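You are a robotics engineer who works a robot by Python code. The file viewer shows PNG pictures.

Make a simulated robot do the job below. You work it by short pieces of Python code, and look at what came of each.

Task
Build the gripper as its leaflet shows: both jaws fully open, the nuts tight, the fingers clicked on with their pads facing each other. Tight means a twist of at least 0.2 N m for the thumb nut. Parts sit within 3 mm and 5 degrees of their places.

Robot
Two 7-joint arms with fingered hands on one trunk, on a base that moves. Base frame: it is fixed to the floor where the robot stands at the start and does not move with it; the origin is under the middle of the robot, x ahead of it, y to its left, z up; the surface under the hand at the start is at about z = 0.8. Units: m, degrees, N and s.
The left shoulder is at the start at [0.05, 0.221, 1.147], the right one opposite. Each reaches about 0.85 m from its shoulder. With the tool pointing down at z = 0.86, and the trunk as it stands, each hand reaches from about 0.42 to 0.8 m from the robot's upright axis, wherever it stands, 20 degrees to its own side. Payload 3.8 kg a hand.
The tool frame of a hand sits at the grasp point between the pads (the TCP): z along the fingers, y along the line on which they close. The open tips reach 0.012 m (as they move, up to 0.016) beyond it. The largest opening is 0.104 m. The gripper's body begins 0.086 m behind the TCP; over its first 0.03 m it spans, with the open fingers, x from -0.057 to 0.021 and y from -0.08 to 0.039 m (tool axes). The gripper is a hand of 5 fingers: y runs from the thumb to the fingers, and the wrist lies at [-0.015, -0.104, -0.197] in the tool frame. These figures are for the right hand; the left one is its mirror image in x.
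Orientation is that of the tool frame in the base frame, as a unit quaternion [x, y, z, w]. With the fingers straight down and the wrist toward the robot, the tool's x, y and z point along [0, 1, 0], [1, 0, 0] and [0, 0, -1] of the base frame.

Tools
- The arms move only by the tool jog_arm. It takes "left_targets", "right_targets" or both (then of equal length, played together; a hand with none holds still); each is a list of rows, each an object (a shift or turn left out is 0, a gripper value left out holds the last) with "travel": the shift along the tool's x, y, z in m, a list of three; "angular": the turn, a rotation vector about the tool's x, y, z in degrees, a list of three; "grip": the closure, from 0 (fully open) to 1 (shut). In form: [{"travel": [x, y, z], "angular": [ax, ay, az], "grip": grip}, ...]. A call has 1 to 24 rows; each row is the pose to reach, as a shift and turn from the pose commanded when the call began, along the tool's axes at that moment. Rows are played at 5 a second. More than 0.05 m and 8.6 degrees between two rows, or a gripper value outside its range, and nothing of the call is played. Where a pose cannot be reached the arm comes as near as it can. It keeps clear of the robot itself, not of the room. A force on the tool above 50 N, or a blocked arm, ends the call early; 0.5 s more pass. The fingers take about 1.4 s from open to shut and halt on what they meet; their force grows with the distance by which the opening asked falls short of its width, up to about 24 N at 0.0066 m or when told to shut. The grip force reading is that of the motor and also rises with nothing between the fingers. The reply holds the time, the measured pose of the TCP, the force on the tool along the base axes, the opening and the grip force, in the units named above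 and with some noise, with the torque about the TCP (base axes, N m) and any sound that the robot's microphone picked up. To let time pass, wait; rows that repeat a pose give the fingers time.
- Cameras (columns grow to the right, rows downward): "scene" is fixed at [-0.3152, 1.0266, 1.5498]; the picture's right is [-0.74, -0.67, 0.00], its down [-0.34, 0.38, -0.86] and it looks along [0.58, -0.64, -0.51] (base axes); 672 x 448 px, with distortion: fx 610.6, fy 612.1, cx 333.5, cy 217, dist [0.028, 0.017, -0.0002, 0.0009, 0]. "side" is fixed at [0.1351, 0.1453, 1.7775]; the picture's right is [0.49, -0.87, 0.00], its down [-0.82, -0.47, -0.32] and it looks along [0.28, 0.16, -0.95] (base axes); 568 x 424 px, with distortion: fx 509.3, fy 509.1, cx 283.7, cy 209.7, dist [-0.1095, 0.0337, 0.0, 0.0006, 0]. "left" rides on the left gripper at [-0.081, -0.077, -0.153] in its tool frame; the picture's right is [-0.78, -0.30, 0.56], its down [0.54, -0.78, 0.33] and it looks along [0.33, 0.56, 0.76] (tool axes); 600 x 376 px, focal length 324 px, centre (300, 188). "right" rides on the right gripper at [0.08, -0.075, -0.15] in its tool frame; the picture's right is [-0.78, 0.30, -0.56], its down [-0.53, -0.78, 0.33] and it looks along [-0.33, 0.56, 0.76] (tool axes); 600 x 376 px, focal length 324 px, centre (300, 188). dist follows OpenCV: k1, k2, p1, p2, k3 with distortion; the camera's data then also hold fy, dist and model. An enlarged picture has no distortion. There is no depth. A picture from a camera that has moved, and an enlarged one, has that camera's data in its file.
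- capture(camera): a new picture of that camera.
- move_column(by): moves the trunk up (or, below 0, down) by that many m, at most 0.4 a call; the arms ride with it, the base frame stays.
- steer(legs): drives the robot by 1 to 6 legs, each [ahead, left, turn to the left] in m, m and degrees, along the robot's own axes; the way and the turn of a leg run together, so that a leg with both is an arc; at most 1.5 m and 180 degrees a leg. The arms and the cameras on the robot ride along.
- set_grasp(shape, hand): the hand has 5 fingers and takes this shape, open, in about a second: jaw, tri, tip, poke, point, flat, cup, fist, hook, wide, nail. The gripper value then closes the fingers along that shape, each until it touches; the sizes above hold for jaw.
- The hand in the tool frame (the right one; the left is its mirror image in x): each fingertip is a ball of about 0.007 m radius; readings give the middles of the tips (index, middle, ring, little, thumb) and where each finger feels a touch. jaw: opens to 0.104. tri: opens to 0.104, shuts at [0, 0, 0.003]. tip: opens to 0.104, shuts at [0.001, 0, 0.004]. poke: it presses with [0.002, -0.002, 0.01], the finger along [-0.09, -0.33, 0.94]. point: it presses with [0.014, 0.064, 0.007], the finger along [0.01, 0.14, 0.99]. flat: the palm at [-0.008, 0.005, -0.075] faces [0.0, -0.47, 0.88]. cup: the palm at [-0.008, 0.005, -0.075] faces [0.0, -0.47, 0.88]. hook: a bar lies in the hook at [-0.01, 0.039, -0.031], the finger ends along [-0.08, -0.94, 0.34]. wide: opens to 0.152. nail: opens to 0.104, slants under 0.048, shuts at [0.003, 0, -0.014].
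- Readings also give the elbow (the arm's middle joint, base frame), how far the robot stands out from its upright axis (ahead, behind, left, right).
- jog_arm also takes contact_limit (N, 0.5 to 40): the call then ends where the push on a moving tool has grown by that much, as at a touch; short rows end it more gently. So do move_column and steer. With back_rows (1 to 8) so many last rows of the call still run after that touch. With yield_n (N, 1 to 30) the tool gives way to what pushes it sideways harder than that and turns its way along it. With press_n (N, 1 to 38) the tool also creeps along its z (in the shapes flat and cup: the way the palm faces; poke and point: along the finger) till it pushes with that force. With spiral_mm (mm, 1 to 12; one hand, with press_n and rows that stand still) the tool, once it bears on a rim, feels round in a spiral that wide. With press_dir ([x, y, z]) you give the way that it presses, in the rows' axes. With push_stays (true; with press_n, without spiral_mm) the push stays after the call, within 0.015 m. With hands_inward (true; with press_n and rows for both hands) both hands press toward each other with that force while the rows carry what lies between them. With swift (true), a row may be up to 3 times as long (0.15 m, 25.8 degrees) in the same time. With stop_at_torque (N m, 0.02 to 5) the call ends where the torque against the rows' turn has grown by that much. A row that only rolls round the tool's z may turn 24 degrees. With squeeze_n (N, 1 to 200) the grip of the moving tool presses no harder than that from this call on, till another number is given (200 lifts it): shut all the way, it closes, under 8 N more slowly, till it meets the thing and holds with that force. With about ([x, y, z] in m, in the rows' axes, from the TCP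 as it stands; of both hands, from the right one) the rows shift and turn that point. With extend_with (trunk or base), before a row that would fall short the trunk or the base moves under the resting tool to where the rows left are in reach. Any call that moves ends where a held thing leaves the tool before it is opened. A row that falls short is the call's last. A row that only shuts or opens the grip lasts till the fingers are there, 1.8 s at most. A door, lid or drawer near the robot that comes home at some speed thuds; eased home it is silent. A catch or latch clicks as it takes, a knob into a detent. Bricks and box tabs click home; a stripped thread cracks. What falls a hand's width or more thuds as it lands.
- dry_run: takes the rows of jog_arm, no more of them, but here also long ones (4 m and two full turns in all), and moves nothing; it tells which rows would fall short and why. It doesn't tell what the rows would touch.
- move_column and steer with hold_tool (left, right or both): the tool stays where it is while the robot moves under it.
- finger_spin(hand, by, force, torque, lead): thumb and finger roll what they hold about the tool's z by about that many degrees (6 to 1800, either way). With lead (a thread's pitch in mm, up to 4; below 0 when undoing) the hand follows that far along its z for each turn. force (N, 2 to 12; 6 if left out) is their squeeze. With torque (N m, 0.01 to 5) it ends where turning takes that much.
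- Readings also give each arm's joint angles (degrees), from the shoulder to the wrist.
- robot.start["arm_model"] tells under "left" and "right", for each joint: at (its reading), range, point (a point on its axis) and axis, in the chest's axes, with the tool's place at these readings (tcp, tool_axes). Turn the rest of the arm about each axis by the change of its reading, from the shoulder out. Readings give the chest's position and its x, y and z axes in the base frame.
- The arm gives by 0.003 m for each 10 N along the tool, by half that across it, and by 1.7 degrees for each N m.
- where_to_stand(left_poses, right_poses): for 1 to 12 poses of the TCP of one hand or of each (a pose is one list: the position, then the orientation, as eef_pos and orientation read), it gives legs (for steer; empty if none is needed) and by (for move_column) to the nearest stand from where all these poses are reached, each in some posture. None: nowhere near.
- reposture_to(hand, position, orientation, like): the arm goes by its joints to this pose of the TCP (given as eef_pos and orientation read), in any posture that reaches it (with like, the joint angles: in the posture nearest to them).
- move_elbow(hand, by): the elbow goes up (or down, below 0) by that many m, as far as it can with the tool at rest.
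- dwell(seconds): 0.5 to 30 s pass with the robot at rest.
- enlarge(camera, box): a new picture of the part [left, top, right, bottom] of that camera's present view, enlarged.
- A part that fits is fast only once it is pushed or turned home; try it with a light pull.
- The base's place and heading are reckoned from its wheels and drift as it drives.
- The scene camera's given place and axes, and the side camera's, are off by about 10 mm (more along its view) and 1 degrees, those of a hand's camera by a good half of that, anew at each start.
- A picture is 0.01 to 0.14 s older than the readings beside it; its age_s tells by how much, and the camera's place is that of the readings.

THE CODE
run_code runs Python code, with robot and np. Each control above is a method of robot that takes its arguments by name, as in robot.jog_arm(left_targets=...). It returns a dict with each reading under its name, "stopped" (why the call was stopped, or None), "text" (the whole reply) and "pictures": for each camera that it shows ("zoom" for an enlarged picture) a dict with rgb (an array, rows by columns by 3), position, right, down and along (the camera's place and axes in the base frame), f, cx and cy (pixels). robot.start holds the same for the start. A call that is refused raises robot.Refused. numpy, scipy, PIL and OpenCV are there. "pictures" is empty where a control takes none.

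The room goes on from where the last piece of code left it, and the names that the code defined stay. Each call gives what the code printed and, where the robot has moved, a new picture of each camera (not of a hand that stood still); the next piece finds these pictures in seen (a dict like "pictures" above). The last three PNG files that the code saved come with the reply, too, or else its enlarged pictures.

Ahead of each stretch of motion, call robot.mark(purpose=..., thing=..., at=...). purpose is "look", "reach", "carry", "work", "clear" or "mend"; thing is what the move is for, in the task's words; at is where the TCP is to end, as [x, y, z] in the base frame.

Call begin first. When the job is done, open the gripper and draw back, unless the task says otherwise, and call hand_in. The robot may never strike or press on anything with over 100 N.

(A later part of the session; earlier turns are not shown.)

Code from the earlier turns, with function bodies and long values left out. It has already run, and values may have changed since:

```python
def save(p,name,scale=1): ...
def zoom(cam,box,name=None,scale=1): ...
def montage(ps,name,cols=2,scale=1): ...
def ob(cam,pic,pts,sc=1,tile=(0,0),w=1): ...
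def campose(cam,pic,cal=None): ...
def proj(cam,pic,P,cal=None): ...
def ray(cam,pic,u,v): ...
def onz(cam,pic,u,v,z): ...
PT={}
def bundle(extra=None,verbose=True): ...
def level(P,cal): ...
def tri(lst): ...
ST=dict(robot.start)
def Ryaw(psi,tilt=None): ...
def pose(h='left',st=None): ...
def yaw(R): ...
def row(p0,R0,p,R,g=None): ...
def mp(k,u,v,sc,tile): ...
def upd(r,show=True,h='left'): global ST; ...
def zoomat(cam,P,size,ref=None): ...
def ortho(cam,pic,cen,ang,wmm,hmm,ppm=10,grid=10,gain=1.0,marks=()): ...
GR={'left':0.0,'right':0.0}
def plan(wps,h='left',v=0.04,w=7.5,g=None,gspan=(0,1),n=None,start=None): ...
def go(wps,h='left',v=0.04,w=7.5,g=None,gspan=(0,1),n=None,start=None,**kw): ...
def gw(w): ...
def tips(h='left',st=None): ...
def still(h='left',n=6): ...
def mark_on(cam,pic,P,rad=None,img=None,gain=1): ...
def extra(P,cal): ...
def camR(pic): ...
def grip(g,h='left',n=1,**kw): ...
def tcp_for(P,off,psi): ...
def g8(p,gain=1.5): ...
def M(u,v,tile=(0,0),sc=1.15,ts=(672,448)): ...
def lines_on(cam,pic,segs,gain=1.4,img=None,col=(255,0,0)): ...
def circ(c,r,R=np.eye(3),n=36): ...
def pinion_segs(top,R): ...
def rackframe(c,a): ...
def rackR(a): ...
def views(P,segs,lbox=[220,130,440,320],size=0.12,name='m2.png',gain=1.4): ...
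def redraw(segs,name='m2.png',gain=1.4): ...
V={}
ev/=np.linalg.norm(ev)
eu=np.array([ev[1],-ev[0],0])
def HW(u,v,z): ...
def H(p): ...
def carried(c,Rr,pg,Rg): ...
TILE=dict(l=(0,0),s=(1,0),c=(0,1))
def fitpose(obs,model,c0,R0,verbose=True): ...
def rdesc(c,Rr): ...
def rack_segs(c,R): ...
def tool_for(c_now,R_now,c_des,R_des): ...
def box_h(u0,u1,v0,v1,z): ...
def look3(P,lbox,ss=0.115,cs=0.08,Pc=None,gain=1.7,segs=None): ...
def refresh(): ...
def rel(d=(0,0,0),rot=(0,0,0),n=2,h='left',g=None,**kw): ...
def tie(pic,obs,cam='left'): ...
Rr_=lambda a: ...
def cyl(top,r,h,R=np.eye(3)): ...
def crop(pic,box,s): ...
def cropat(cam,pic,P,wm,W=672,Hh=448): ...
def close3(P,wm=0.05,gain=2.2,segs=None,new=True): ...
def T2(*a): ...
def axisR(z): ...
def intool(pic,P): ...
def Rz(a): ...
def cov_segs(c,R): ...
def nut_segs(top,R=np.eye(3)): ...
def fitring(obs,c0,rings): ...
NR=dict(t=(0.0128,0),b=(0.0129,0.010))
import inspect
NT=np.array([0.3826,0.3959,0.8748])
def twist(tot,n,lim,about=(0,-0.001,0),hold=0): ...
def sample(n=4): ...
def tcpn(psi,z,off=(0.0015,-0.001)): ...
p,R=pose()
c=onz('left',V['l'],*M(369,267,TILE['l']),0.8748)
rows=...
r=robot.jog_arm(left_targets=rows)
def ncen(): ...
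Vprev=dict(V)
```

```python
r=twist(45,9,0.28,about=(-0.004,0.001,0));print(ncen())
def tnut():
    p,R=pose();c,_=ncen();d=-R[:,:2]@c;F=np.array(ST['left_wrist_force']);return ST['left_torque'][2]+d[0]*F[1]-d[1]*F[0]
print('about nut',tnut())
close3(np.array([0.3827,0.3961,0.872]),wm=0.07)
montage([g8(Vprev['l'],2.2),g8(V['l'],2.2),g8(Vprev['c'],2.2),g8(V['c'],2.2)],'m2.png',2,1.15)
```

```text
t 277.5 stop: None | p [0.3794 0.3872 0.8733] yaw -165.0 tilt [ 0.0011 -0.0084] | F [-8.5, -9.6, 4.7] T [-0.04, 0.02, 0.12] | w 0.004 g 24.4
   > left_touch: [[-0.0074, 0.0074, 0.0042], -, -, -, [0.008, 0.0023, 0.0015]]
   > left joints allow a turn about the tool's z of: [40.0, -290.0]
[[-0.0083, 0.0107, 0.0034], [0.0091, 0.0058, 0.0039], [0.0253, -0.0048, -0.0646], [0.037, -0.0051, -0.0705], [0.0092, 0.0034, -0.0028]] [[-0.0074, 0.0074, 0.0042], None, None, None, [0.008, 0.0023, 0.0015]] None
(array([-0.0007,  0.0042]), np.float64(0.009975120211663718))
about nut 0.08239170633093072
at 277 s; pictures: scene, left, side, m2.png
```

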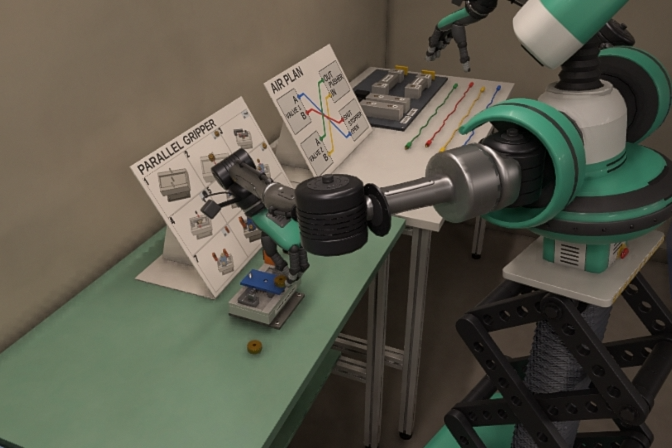

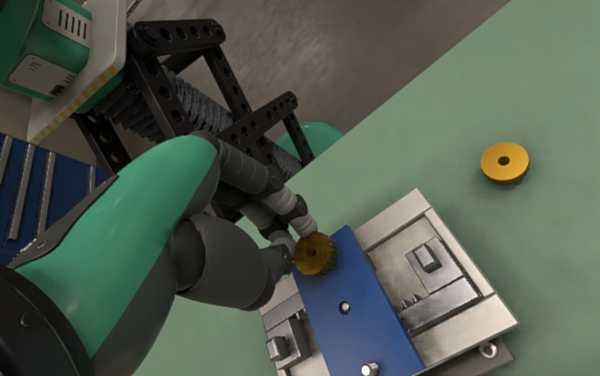

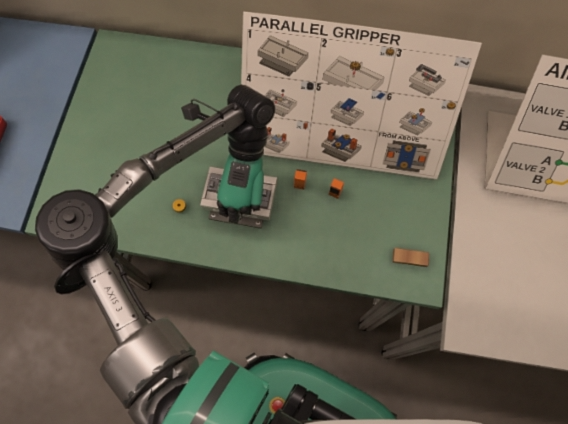

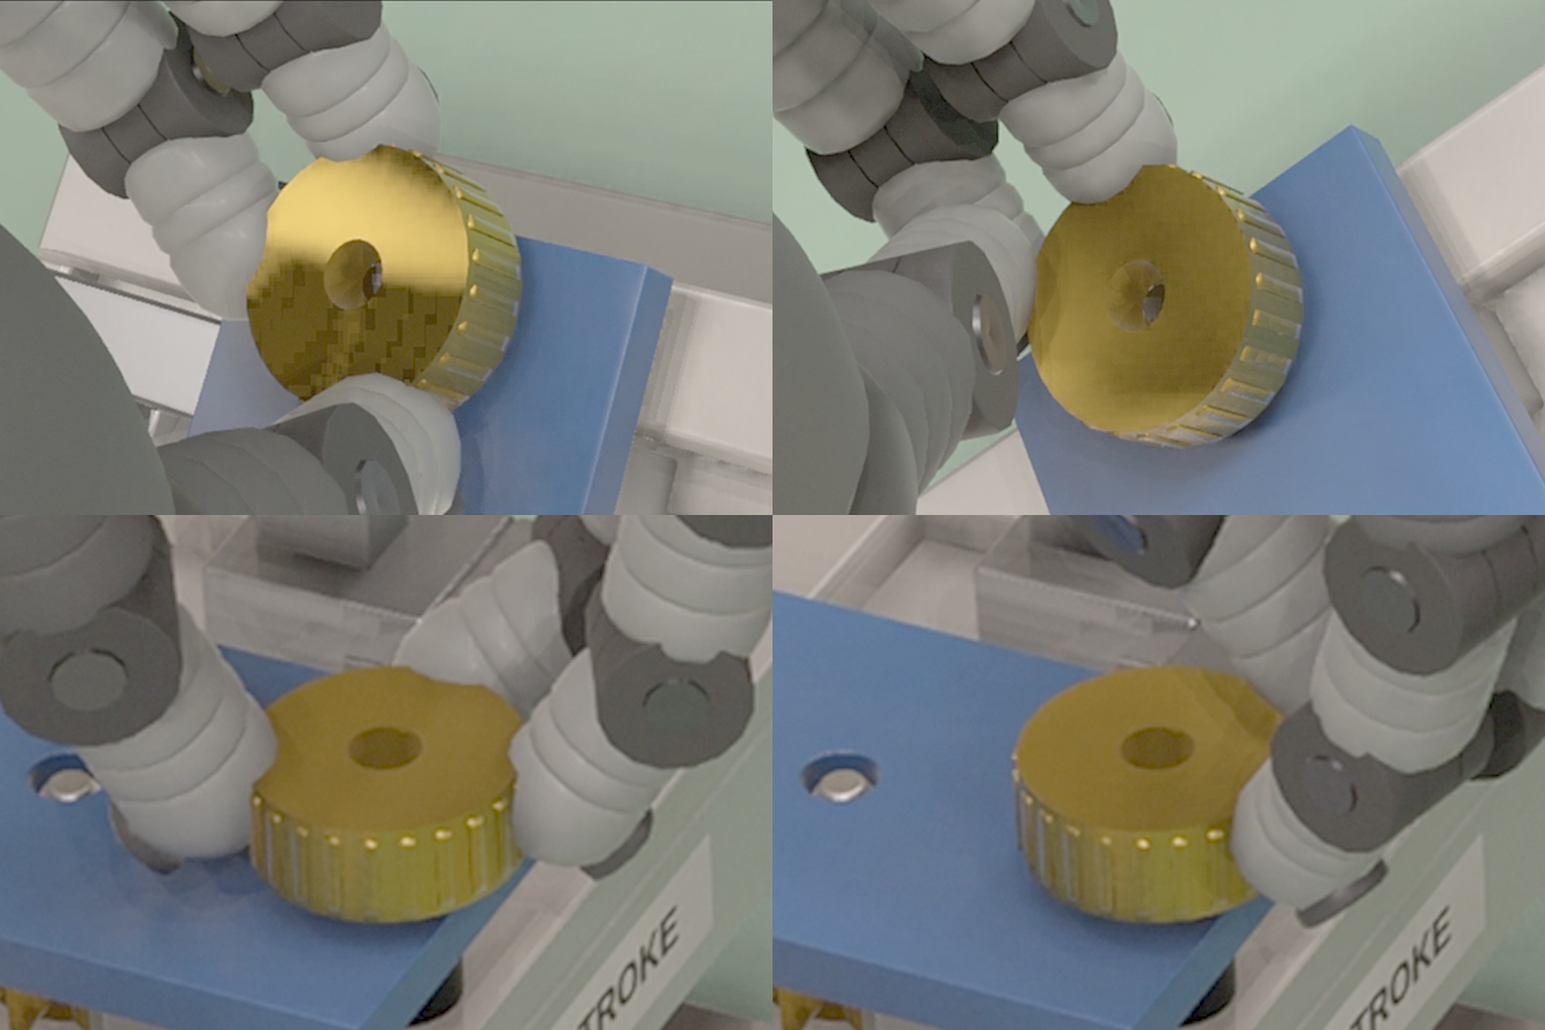

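```python
robot.mark(purpose='clear',thing='first thumb nut',at=[0.382,0.39,0.9])
rows=[dict(travel=[0.002,-0.002,-0.001],grip=0.75),dict(travel=[0.003,-0.003,-0.003],grip=0.55),dict(travel=[0.002,-0.003,-0.008],grip=0.45),dict(travel=[0.001,-0.003,-0.018],grip=0.4),dict(travel=[0.0,-0.003,-0.026],grip=0.35)]
r=robot.jog_arm(left_targets=rows);GR['left']=0.35;upd(r)
if r['stopped'] is None and ST['left_eef_pos'][2]>0.893:
    r=robot.set_grasp(shape='tip',hand='left');upd(r);GR['left']=0
print(ST['left_fingertips'])
close3(np.array([0.3827,0.3961,0.872]),wm=0.07)
```

```text
t 279.0 stop: None | p [0.385  0.3935 0.8974] yaw -165.0 tilt [ 0.0076 -0.0033] | F [-0.1, -0.2, 0.2] T [0.01, 0.02, -0.01] | w 0.0551 g 0.1
   > left joints allow a turn about the tool's z of: [40.0, -290.0]
t 280.0 stop: None | p [0.3865 0.3919 0.899 ] yaw -165.0 tilt [ 0.0063 -0.0049] | F [-0.2, 0.1, -0.5] T [0.02, -0.04, 0.02] | w 0.1037 g 0.0
[[0.0003, 0.0581, 0.0022], [0.0091, -0.0036, -0.0446], [0.025, -0.0073, -0.0552], [0.0365, -0.0075, -0.0618], [-0.0004, -0.0606, 0.0021]]
at 280 s; pictures: scene, left, side, m2.png
```

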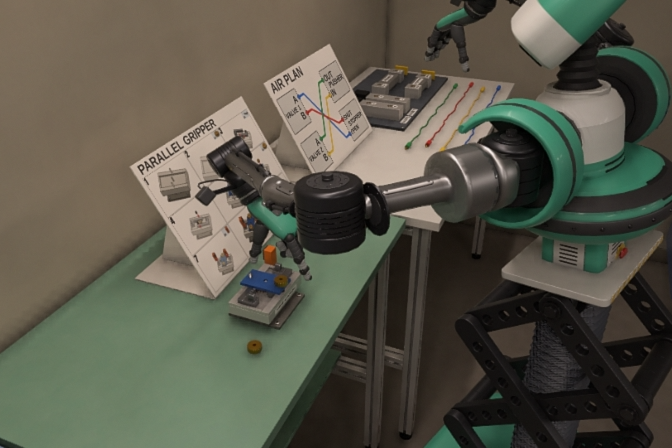

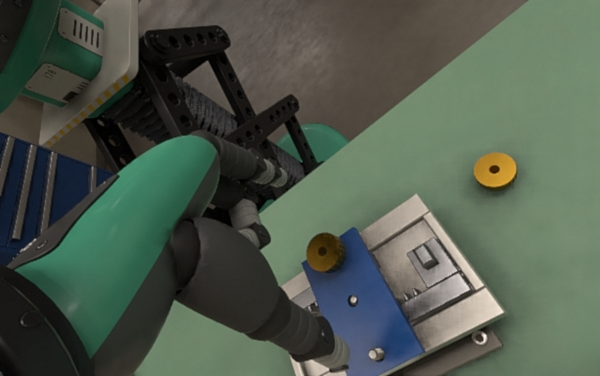

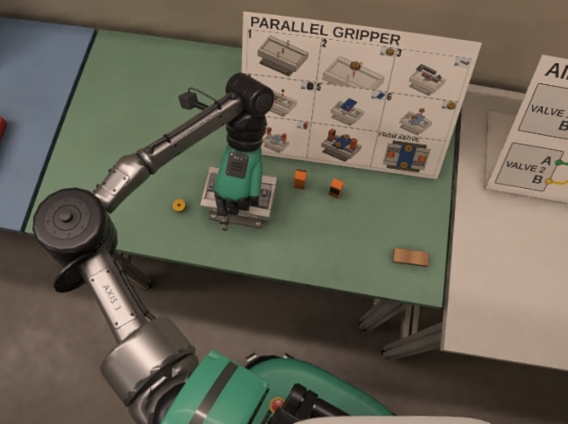

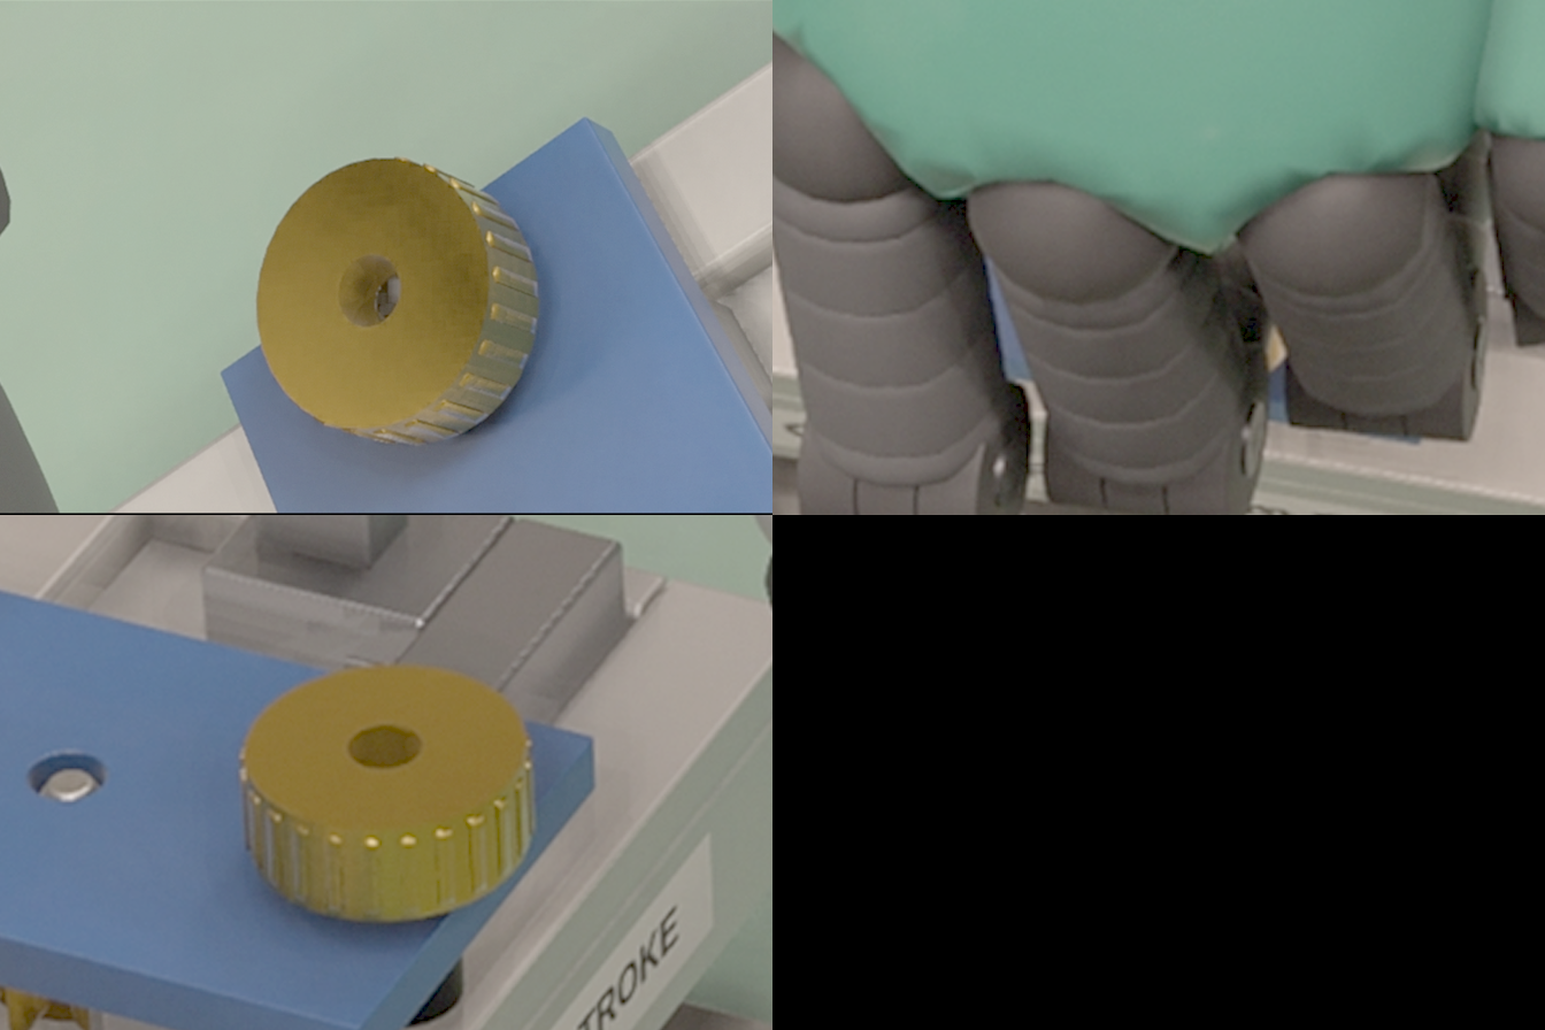

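```python
robot.mark(purpose='reach',thing='second thumb nut',at=[0.3395,0.5063,0.812])
wps=[(np.array([0.365,0.45,0.905]),-105),(np.array([0.341,0.502,0.885]),-45),(np.array([0.3395,0.5063,0.832]),-30)]
rows=plan(wps,g=gw(0.042),gspan=(0.0,0.6),w=7.6);print(len(rows))
print(robot.dry_run(left_targets=rows)['text'])
go(wps,g=gw(0.042),gspan=(0.0,0.6),w=7.6)
print(ST['left_fingertips'],ST['left_joint angles'])
N1=np.array([0.3386,0.5068,0.8143])
views(N1,nut_segs(N1),lbox=[220,150,440,340],size=0.08)
```

```text
20
every row is in reach
left fingertips at the last pose, as now bent (base frame): [[0.39, 0.478, 0.829], [0.341, 0.516, 0.877], [0.346, 0.531, 0.887], [0.351, 0.541, 0.894], [0.288, 0.536, 0.83]]
t 285.0 stop: None | p [0.3427 0.508  0.8324] yaw -30.0 tilt [-0.001   0.0017] | F [0.7, -0.1, 0.2] T [0.01, 0.03, 0.02] | w 0.0424 g 0.1
   > left joints allow a turn about the tool's z of: [150.0, -20.0]
[[-0.0003, 0.0278, 0.0043], [0.0085, -0.0041, -0.0469], [0.025, -0.0073, -0.0552], [0.0365, -0.0075, -0.0618], [-0.0003, -0.0291, 0.0033]] [89.5, 113.2, -103.2, 105.2, 120.6, -43.0, -57.4]
at 285 s; pictures: scene, left, side, m2.png
```

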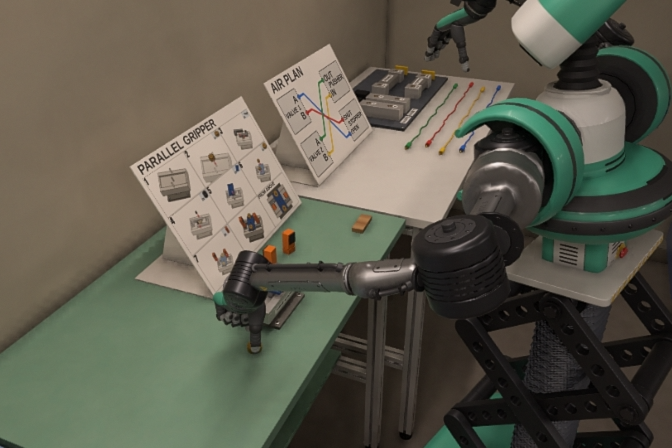

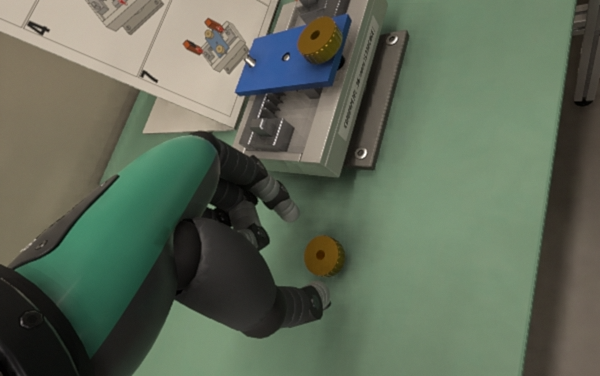

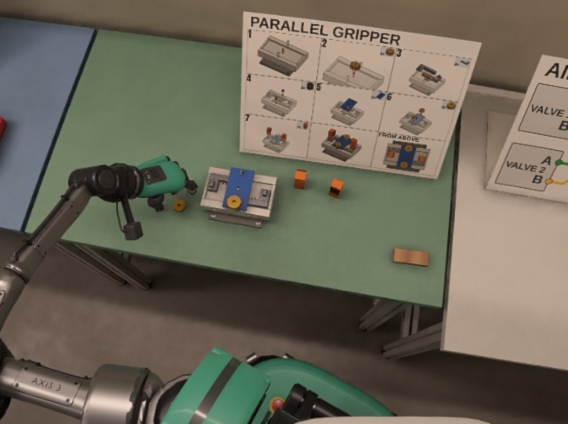

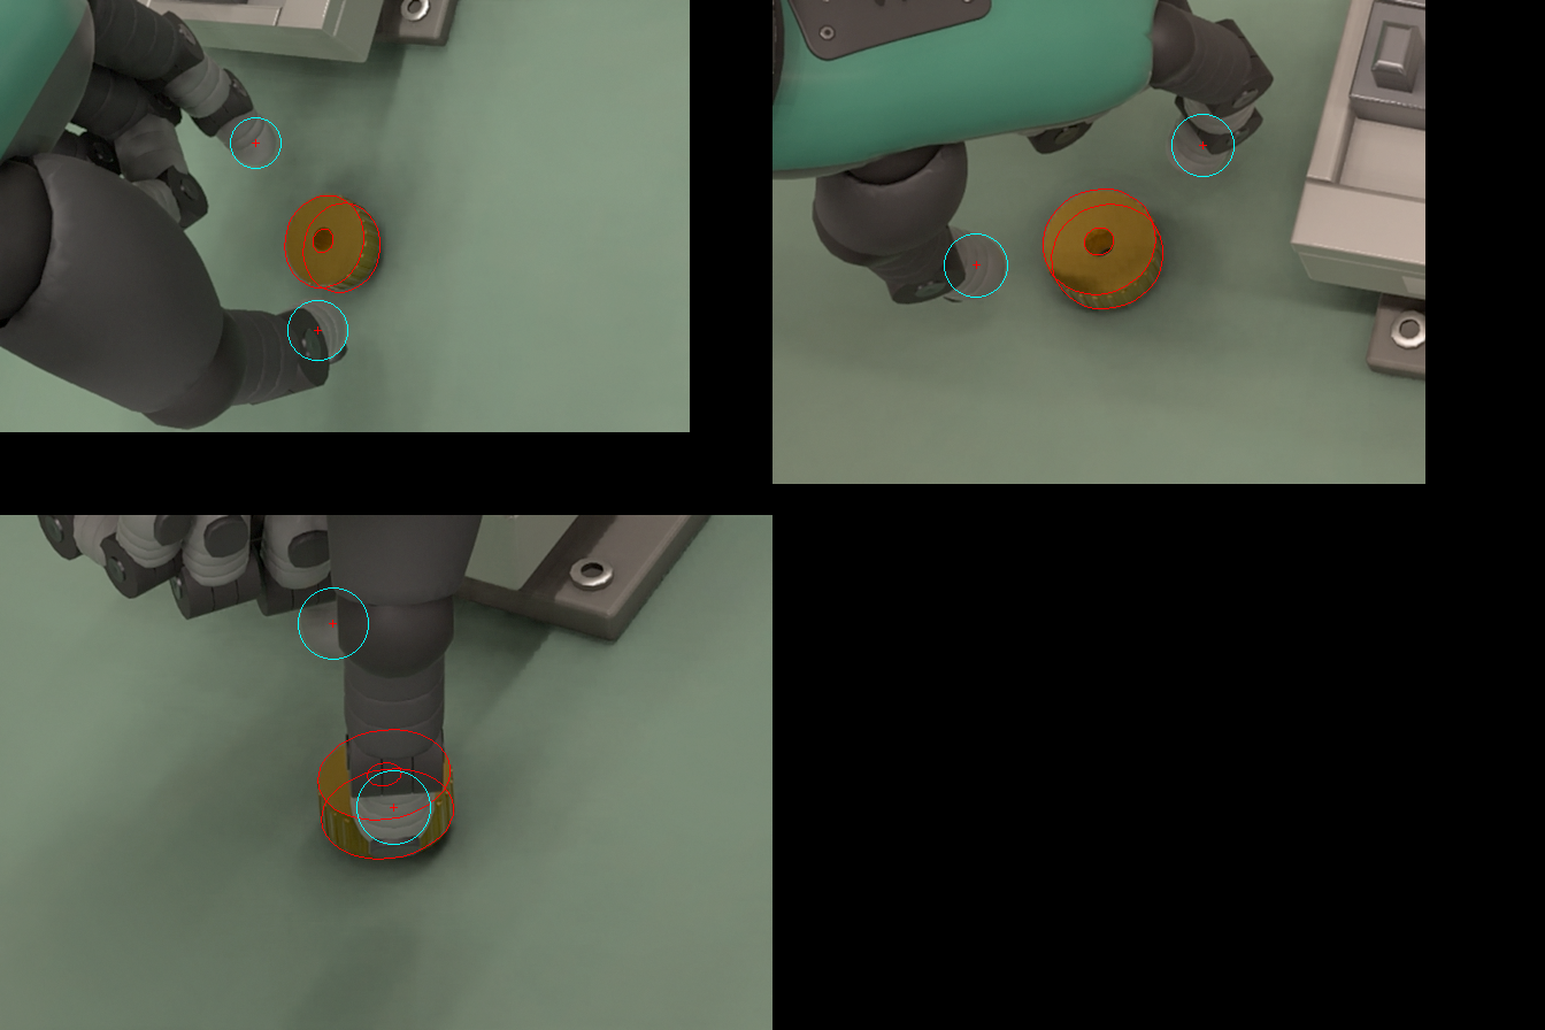

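```python
go([(np.array([0.3393,0.5063,0.822]),-30),(np.array([0.3393,0.5063,0.8131]),-30)],n=5,g=gw(0.036),contact_limit=3)
p,R=pose();print(R.T@(N1-p),ST['left_fingertips'])
views(N1,nut_segs(N1),lbox=[250,180,390,310],size=0.05,gain=1.8)
```

```text
t 286.3 stop: None | p [0.3369 0.5054 0.8119] yaw -30.1 tilt [-0.0045 -0.0003] | F [0.0, -1.0, 0.5] T [0.01, 0.02, -0.03] | w 0.0345 g 0.1
   > left joints allow a turn about the tool's z of: [150.0, -20.0]
[ 0.0021  0.0008 -0.0024] [[-0.0002, 0.0245, 0.0042], [0.0085, -0.0041, -0.0469], [0.025, -0.0073, -0.0552], [0.036, -0.0083, -0.0612], [0.0, -0.0262, 0.0029]]
at 286 s; pictures: scene, left, side, m2.png
```

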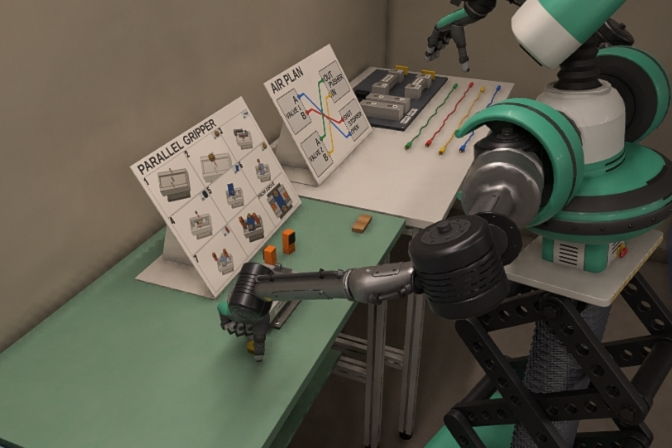

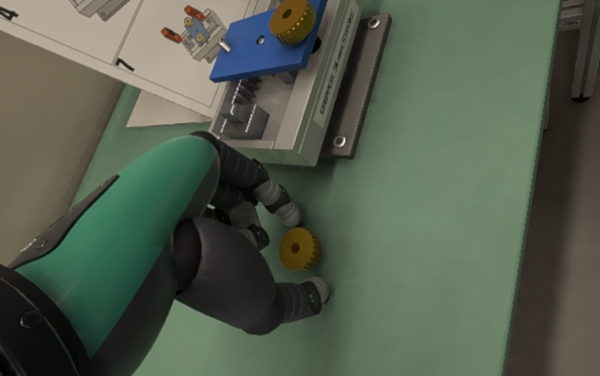

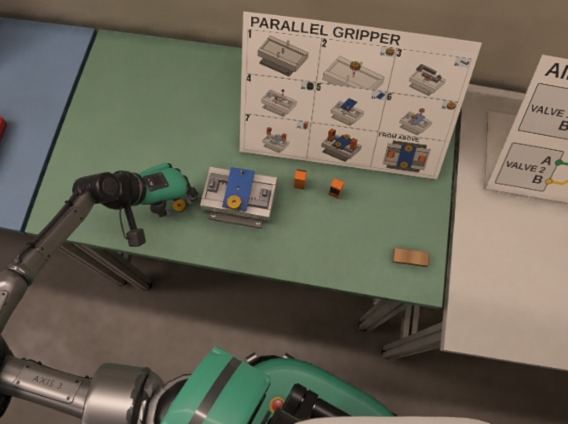

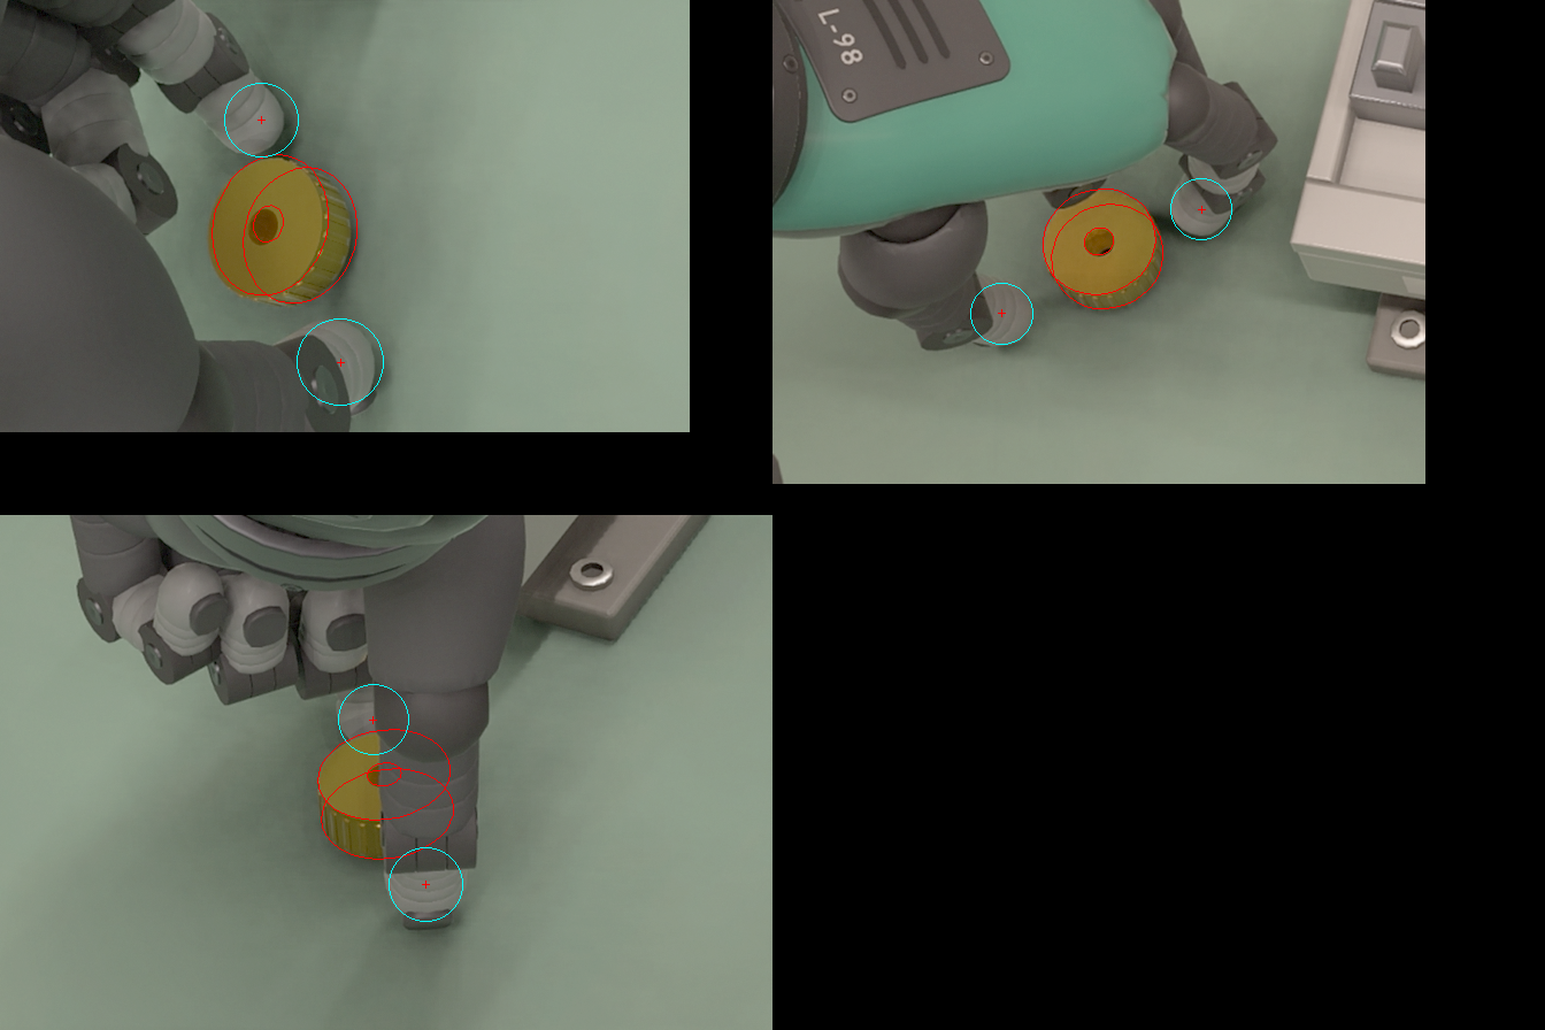

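```python
rel((0.0025,0.0012,0.0007),n=2,g=gw(0.031))
p,R=pose();print(R.T@(N1-p))
grip(1,n=3,squeeze_n=8)
p,R=pose();print(R.T@(N1-p),ST['left_fingertips'])
views(N1,nut_segs(N1),lbox=[250,180,390,310],size=0.05,gain=1.8)
```

```text
t 287.3 stop: None | p [0.3397 0.5059 0.8144] yaw -30.1 tilt [-0.0027  0.0007] | F [-0.2, -0.3, -1.1] T [0.0, -0.05, -0.02] | w 0.0302 g 0.1
   > left joints allow a turn about the tool's z of: [150.0, -20.0]
[ 0.0002 -0.0014  0.0001]
t 289.0 stop: None | p [0.3396 0.5059 0.8142] yaw -30.1 tilt [-0.0027  0.0007] | F [-0.5, -1.0, 0.7] T [0.0, 0.03, -0.02] | w 0.0228 g 8.1
   > left_touch: [[0.0002, 0.0129, 0.0028], -, -, -, [-0.0012, -0.0112, 0.0031]]
   > left joints allow a turn about the tool's z of: [150.0, -20.0]
[ 0.0003 -0.0013 -0.0001] [[0.0005, 0.0184, 0.0045], [0.0078, -0.0034, -0.0565], [0.0255, -0.0073, -0.0634], [0.0356, -0.0068, -0.0697], [0.0002, -0.0175, 0.0031]]
at 289 s; pictures: scene, left, side, m2.png
```

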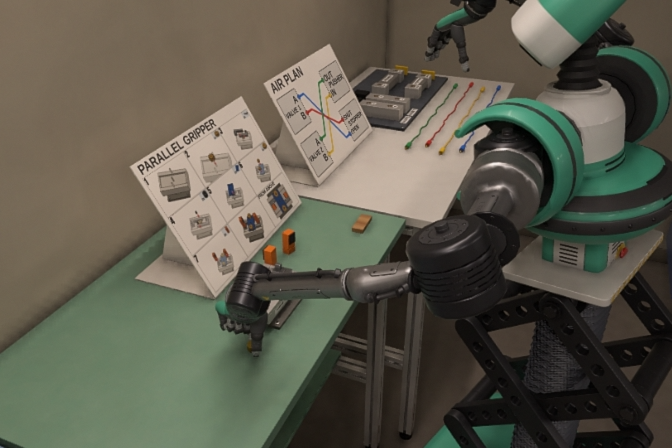

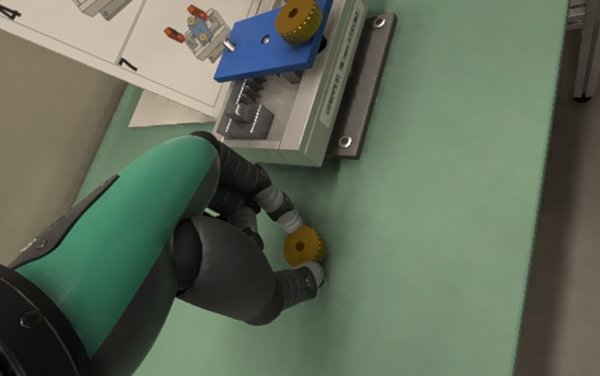

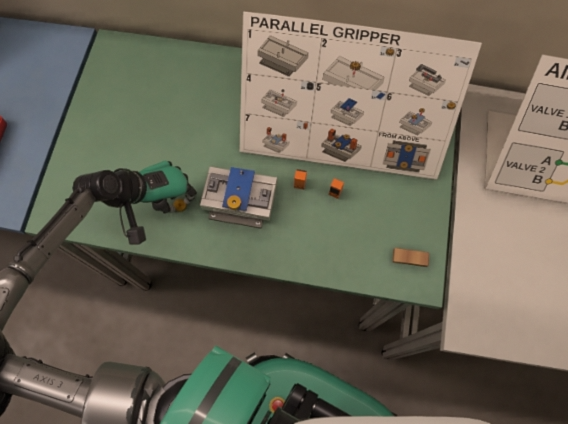

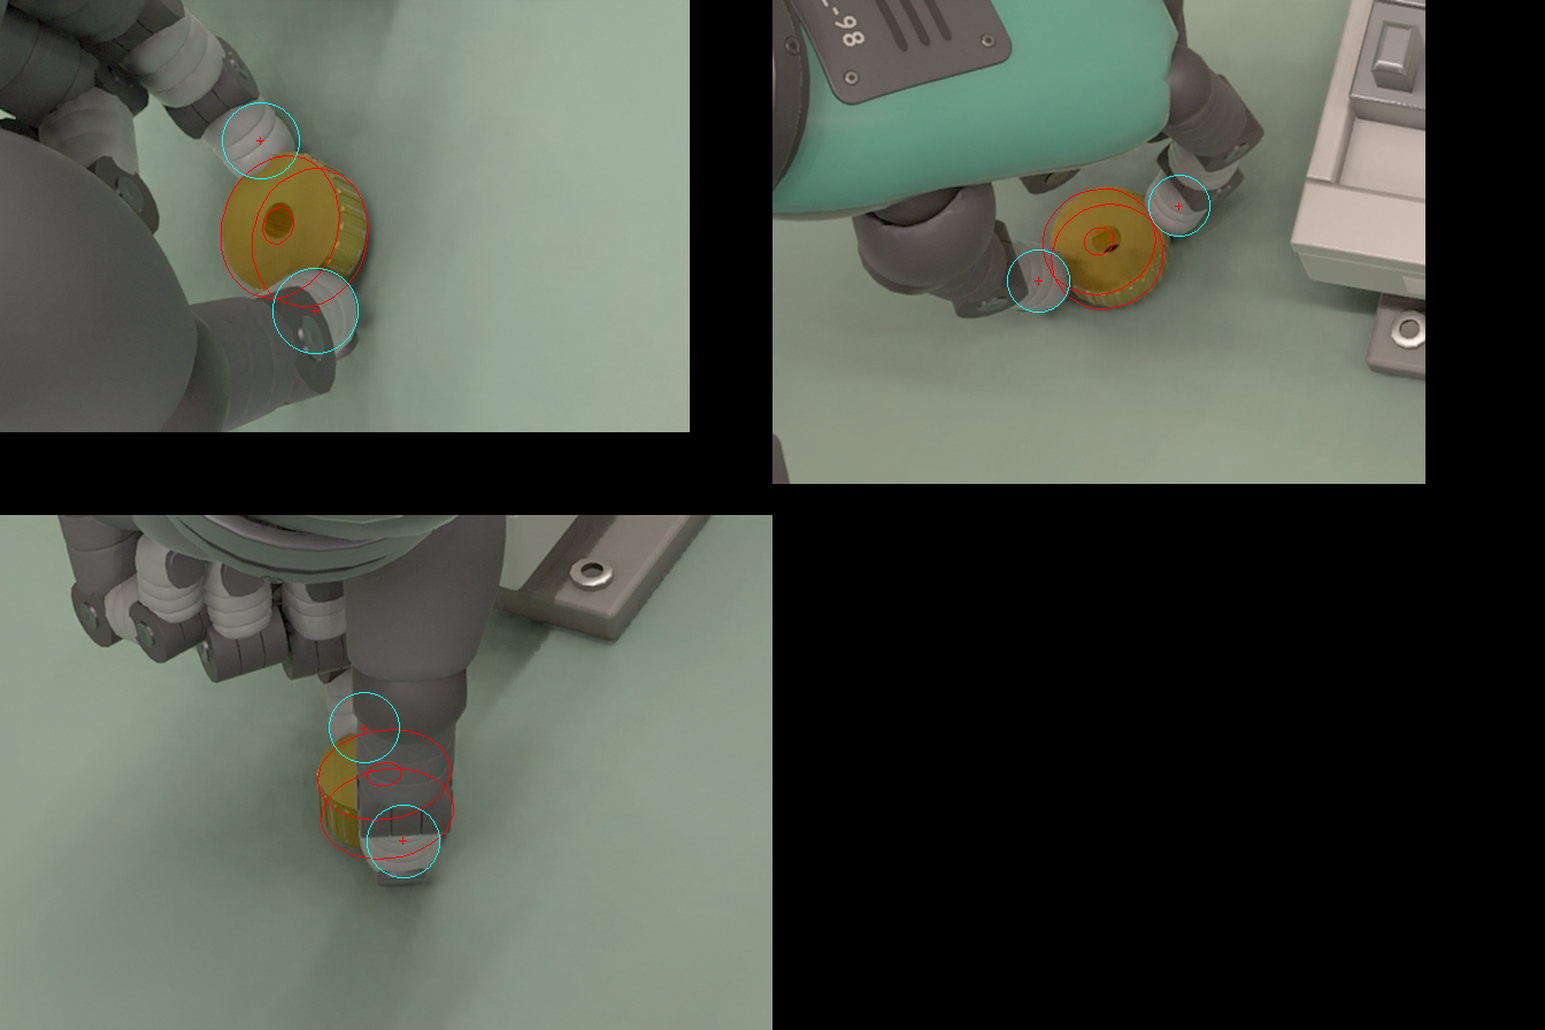

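```python
robot.mark(purpose='carry',thing='second thumb nut',at=[0.4448,0.4175,0.878])
wps=[(np.array([0.340,0.506,0.86]),-32),(np.array([0.362,0.49,0.90]),-42),(np.array([0.432,0.428,0.902]),-61),(np.array([0.4448,0.4175,0.8885]),-63)]
go(wps,v=0.03)
print(ST['left_fingertips'],ST['left_joint angles'])
close3(np.array([0.445,0.4171,0.878]),wm=0.06)
```

```text
t 291.4 stop: None | p [0.4445 0.4195 0.8862] yaw -62.7 tilt [0.0034 0.0029] | F [-0.3, 0.6, -1.3] T [0.02, -0.02, 0.0] | w 0.0227 g 7.9
   > left_touch: [[0.0004, 0.0132, 0.0032], -, -, -, [-0.001, -0.0115, 0.0023]]
   > left joints allow a turn about the tool's z of: [120.0, -210.0]
[[0.0005, 0.0184, 0.0045], [0.0076, -0.0026, -0.0591], [0.0253, -0.0047, -0.0653], [0.037, -0.0047, -0.0704], [0.0002, -0.0175, 0.0031]] [92.3, 89.0, -93.9, 93.1, 124.2, -63.5, -70.0]
at 291 s; pictures: scene, left, side, m2.png
```

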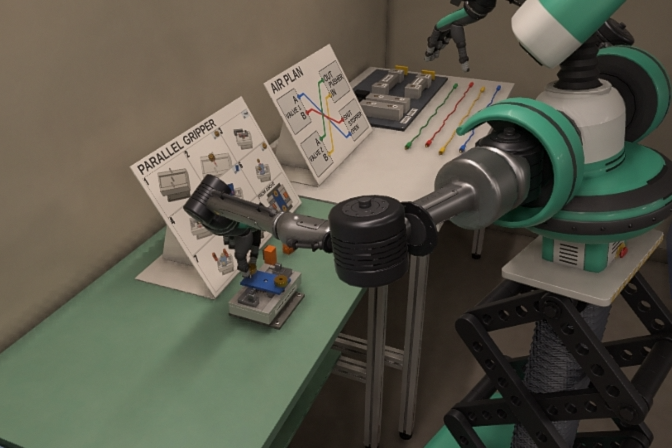

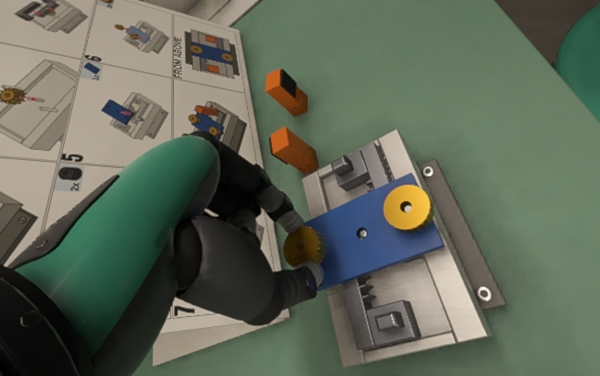

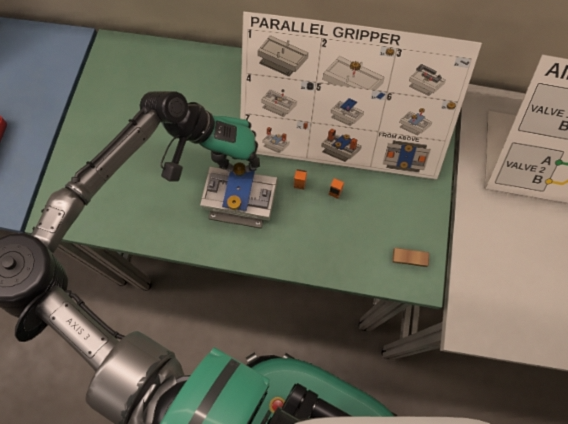

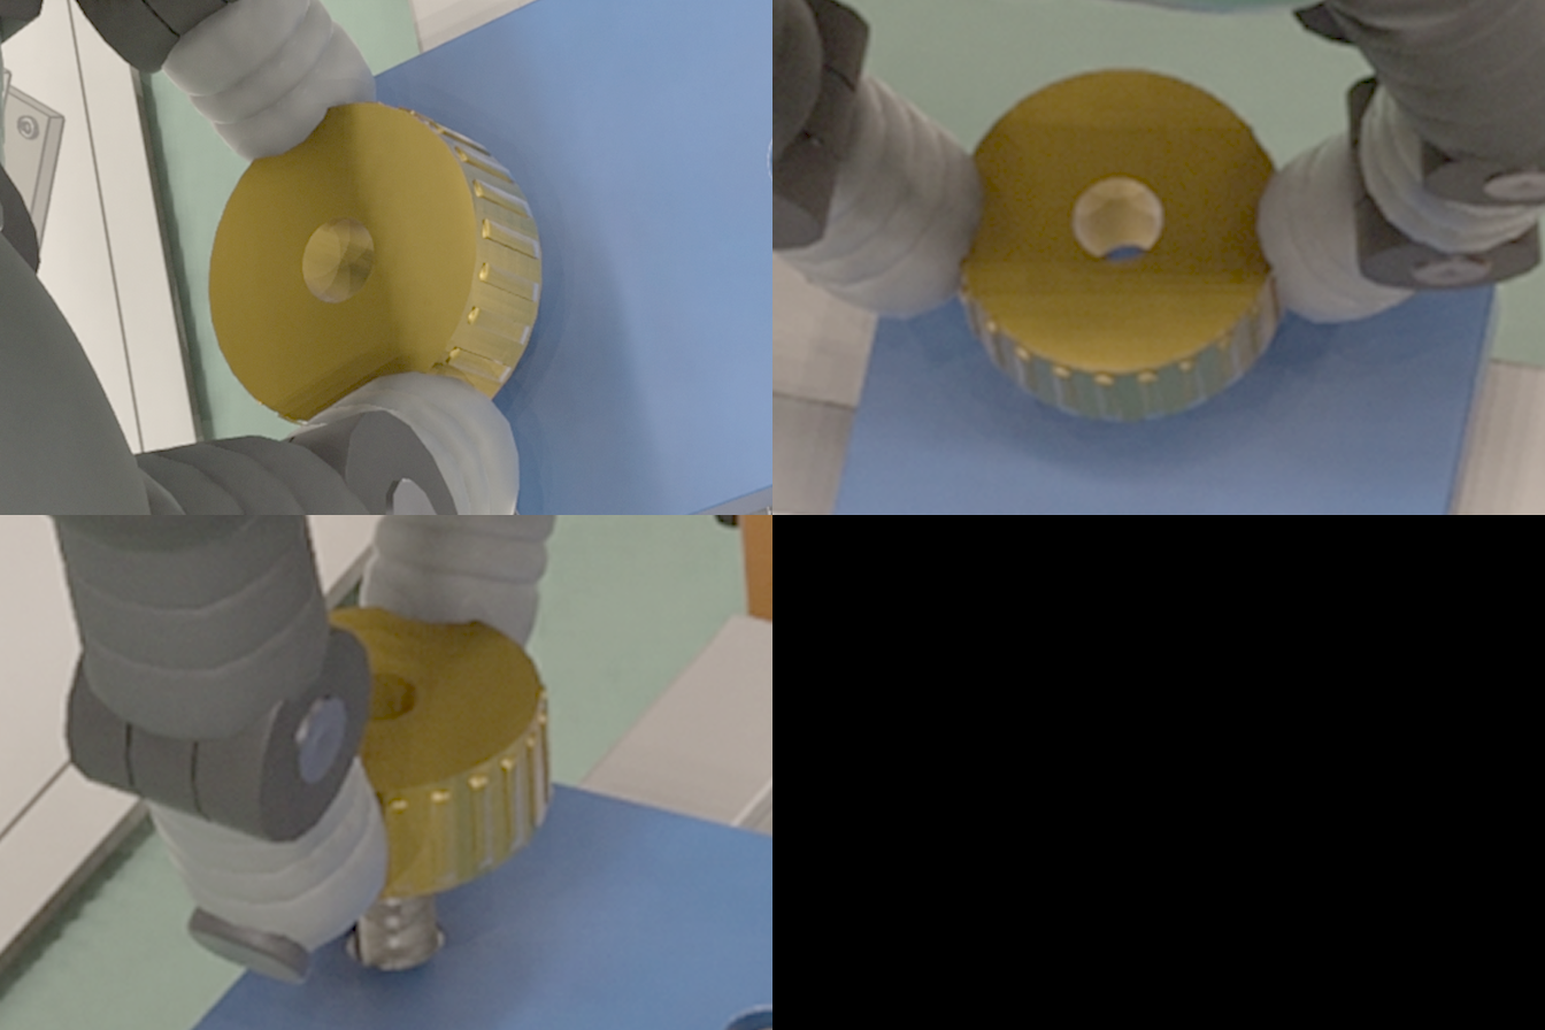

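```python
obs=[('s','c',1118,219),('s','t',1125,69),('s','t',1110,366),('s','t',1010,118),('s','t',1235,116),('s','t',1005,322),('s','t',1225,325),('s','b',1125,420),('s','b',1020,382),('s','b',1235,378),
('c','t',370,608),('c','t',500,634),('c','t',539,690),('c','t',480,765),('c','t',400,787),('c','b',410,897),('c','b',500,862),('c','b',545,812)]
c,Rn=fitring(obs,np.array([0.4445,0.4195,0.886]),NR)
print(c,H(c),'axis tilt deg (x,y)',np.degrees(Rn[:2,2]),' in u,v',np.degrees([Rn[:,2]@eu,Rn[:,2]@ev]))
bot=c-Rn[:,2]*0.014;print('bottom',bot,H(bot),H(PT['sF']))
p,R=pose();print('in tool',R.T@(c-p))
redraw(nut_segs(c,Rn)+[circ(PT['sF'],0.003)],gain=2.2)
```

```text
res [ 0.1 -0.4  0.2  0.   0.8  0.5  0.4  0.3  0.1  0.4  0.3 -0.1  0.1 -0.  -0.3  0.1  0.1  0.2  0.2]
[0.4436 0.4191 0.8866] [ -2.3802  32.1887 886.5731] axis tilt deg (x,y) [ 1.3571 -0.3629]  in u,v [0.7785 1.1693]
bottom [0.4432 0.4192 0.8726] [ -2.5704  31.9029 872.5773] [  0.      32.8377 869.8819]
in tool [-0.001  -0.0001 -0.0004]
at 291 s; pictures: m2.png
```

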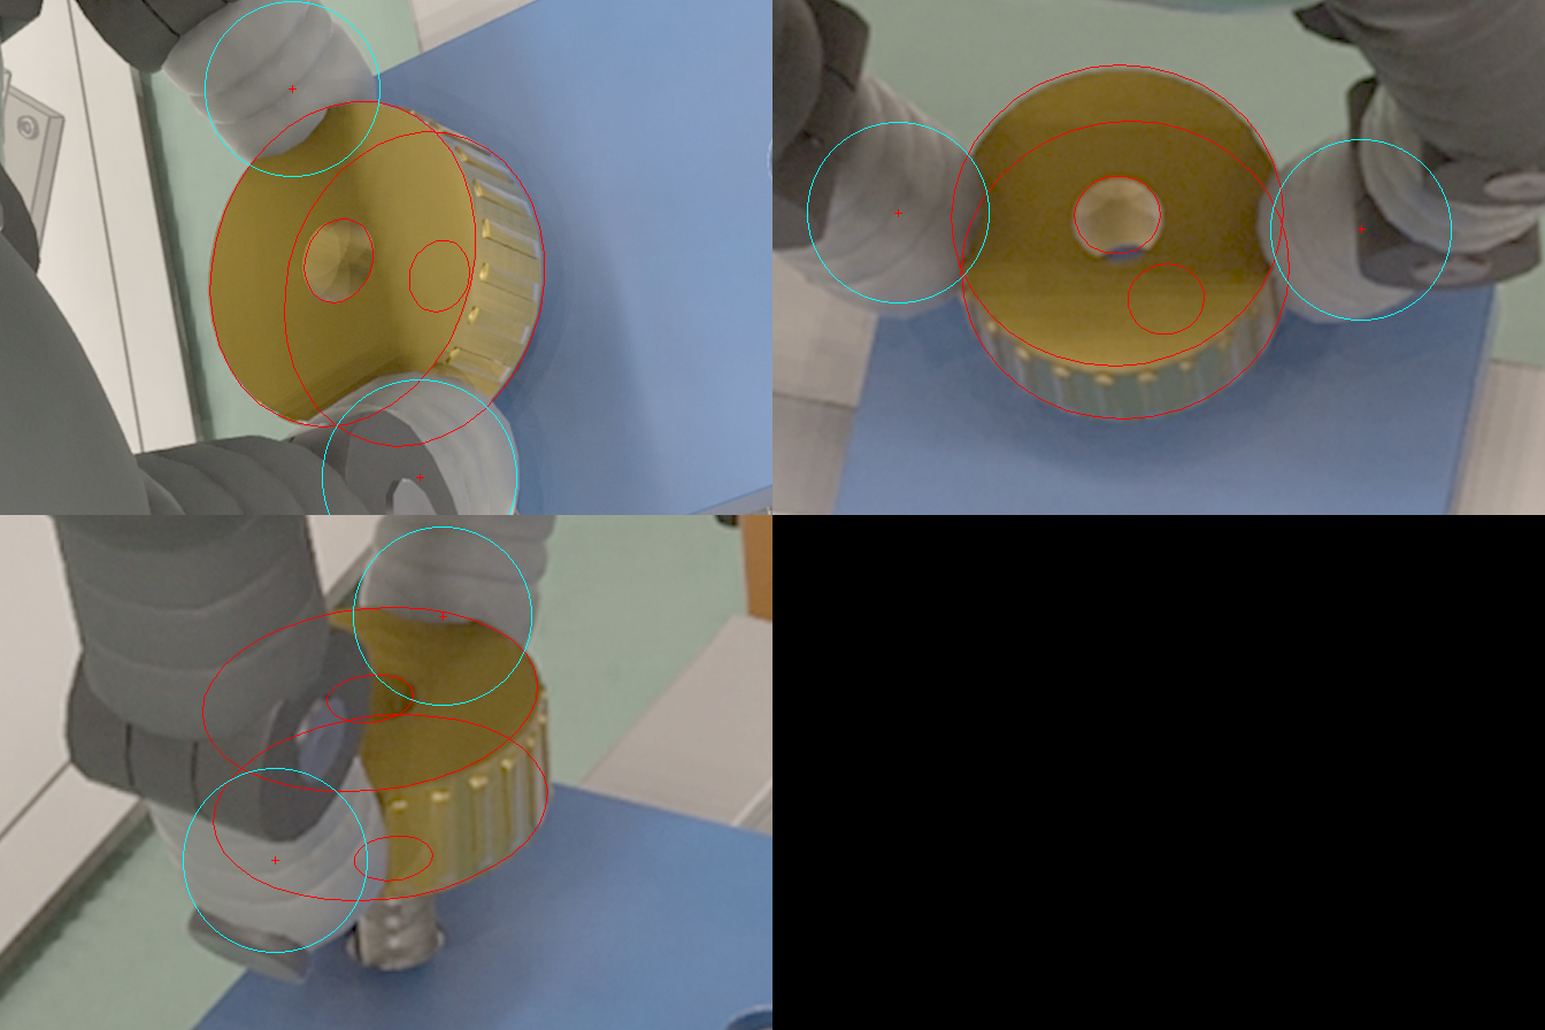

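```python
d=2.5e-3*eu+0.8e-3*ev+np.array([0,0,-0.0012])
rel(d,rot=np.degrees(np.cross(Rn[:,2],[0,0,1]))*0.7,n=2)
close3(np.array([0.445,0.4171,0.878]),wm=0.06,segs=nut_segs(np.array([*PT['sF'][:2],0.8853])))
```

```text
t 292.1 stop: None | p [0.4455 0.4167 0.886 ] yaw -62.8 tilt [ 0.0189 -0.0016] | F [0.0, 0.1, -0.5] T [0.01, 0.0, -0.01] | w 0.0227 g 8.1
   > left_touch: [[0.0007, 0.0127, 0.0037], -, -, -, [-0.0012, -0.0109, 0.0027]]
   > left joints allow a turn about the tool's z of: [120.0, -210.0]
at 292 s; pictures: scene, side, m2.png
```

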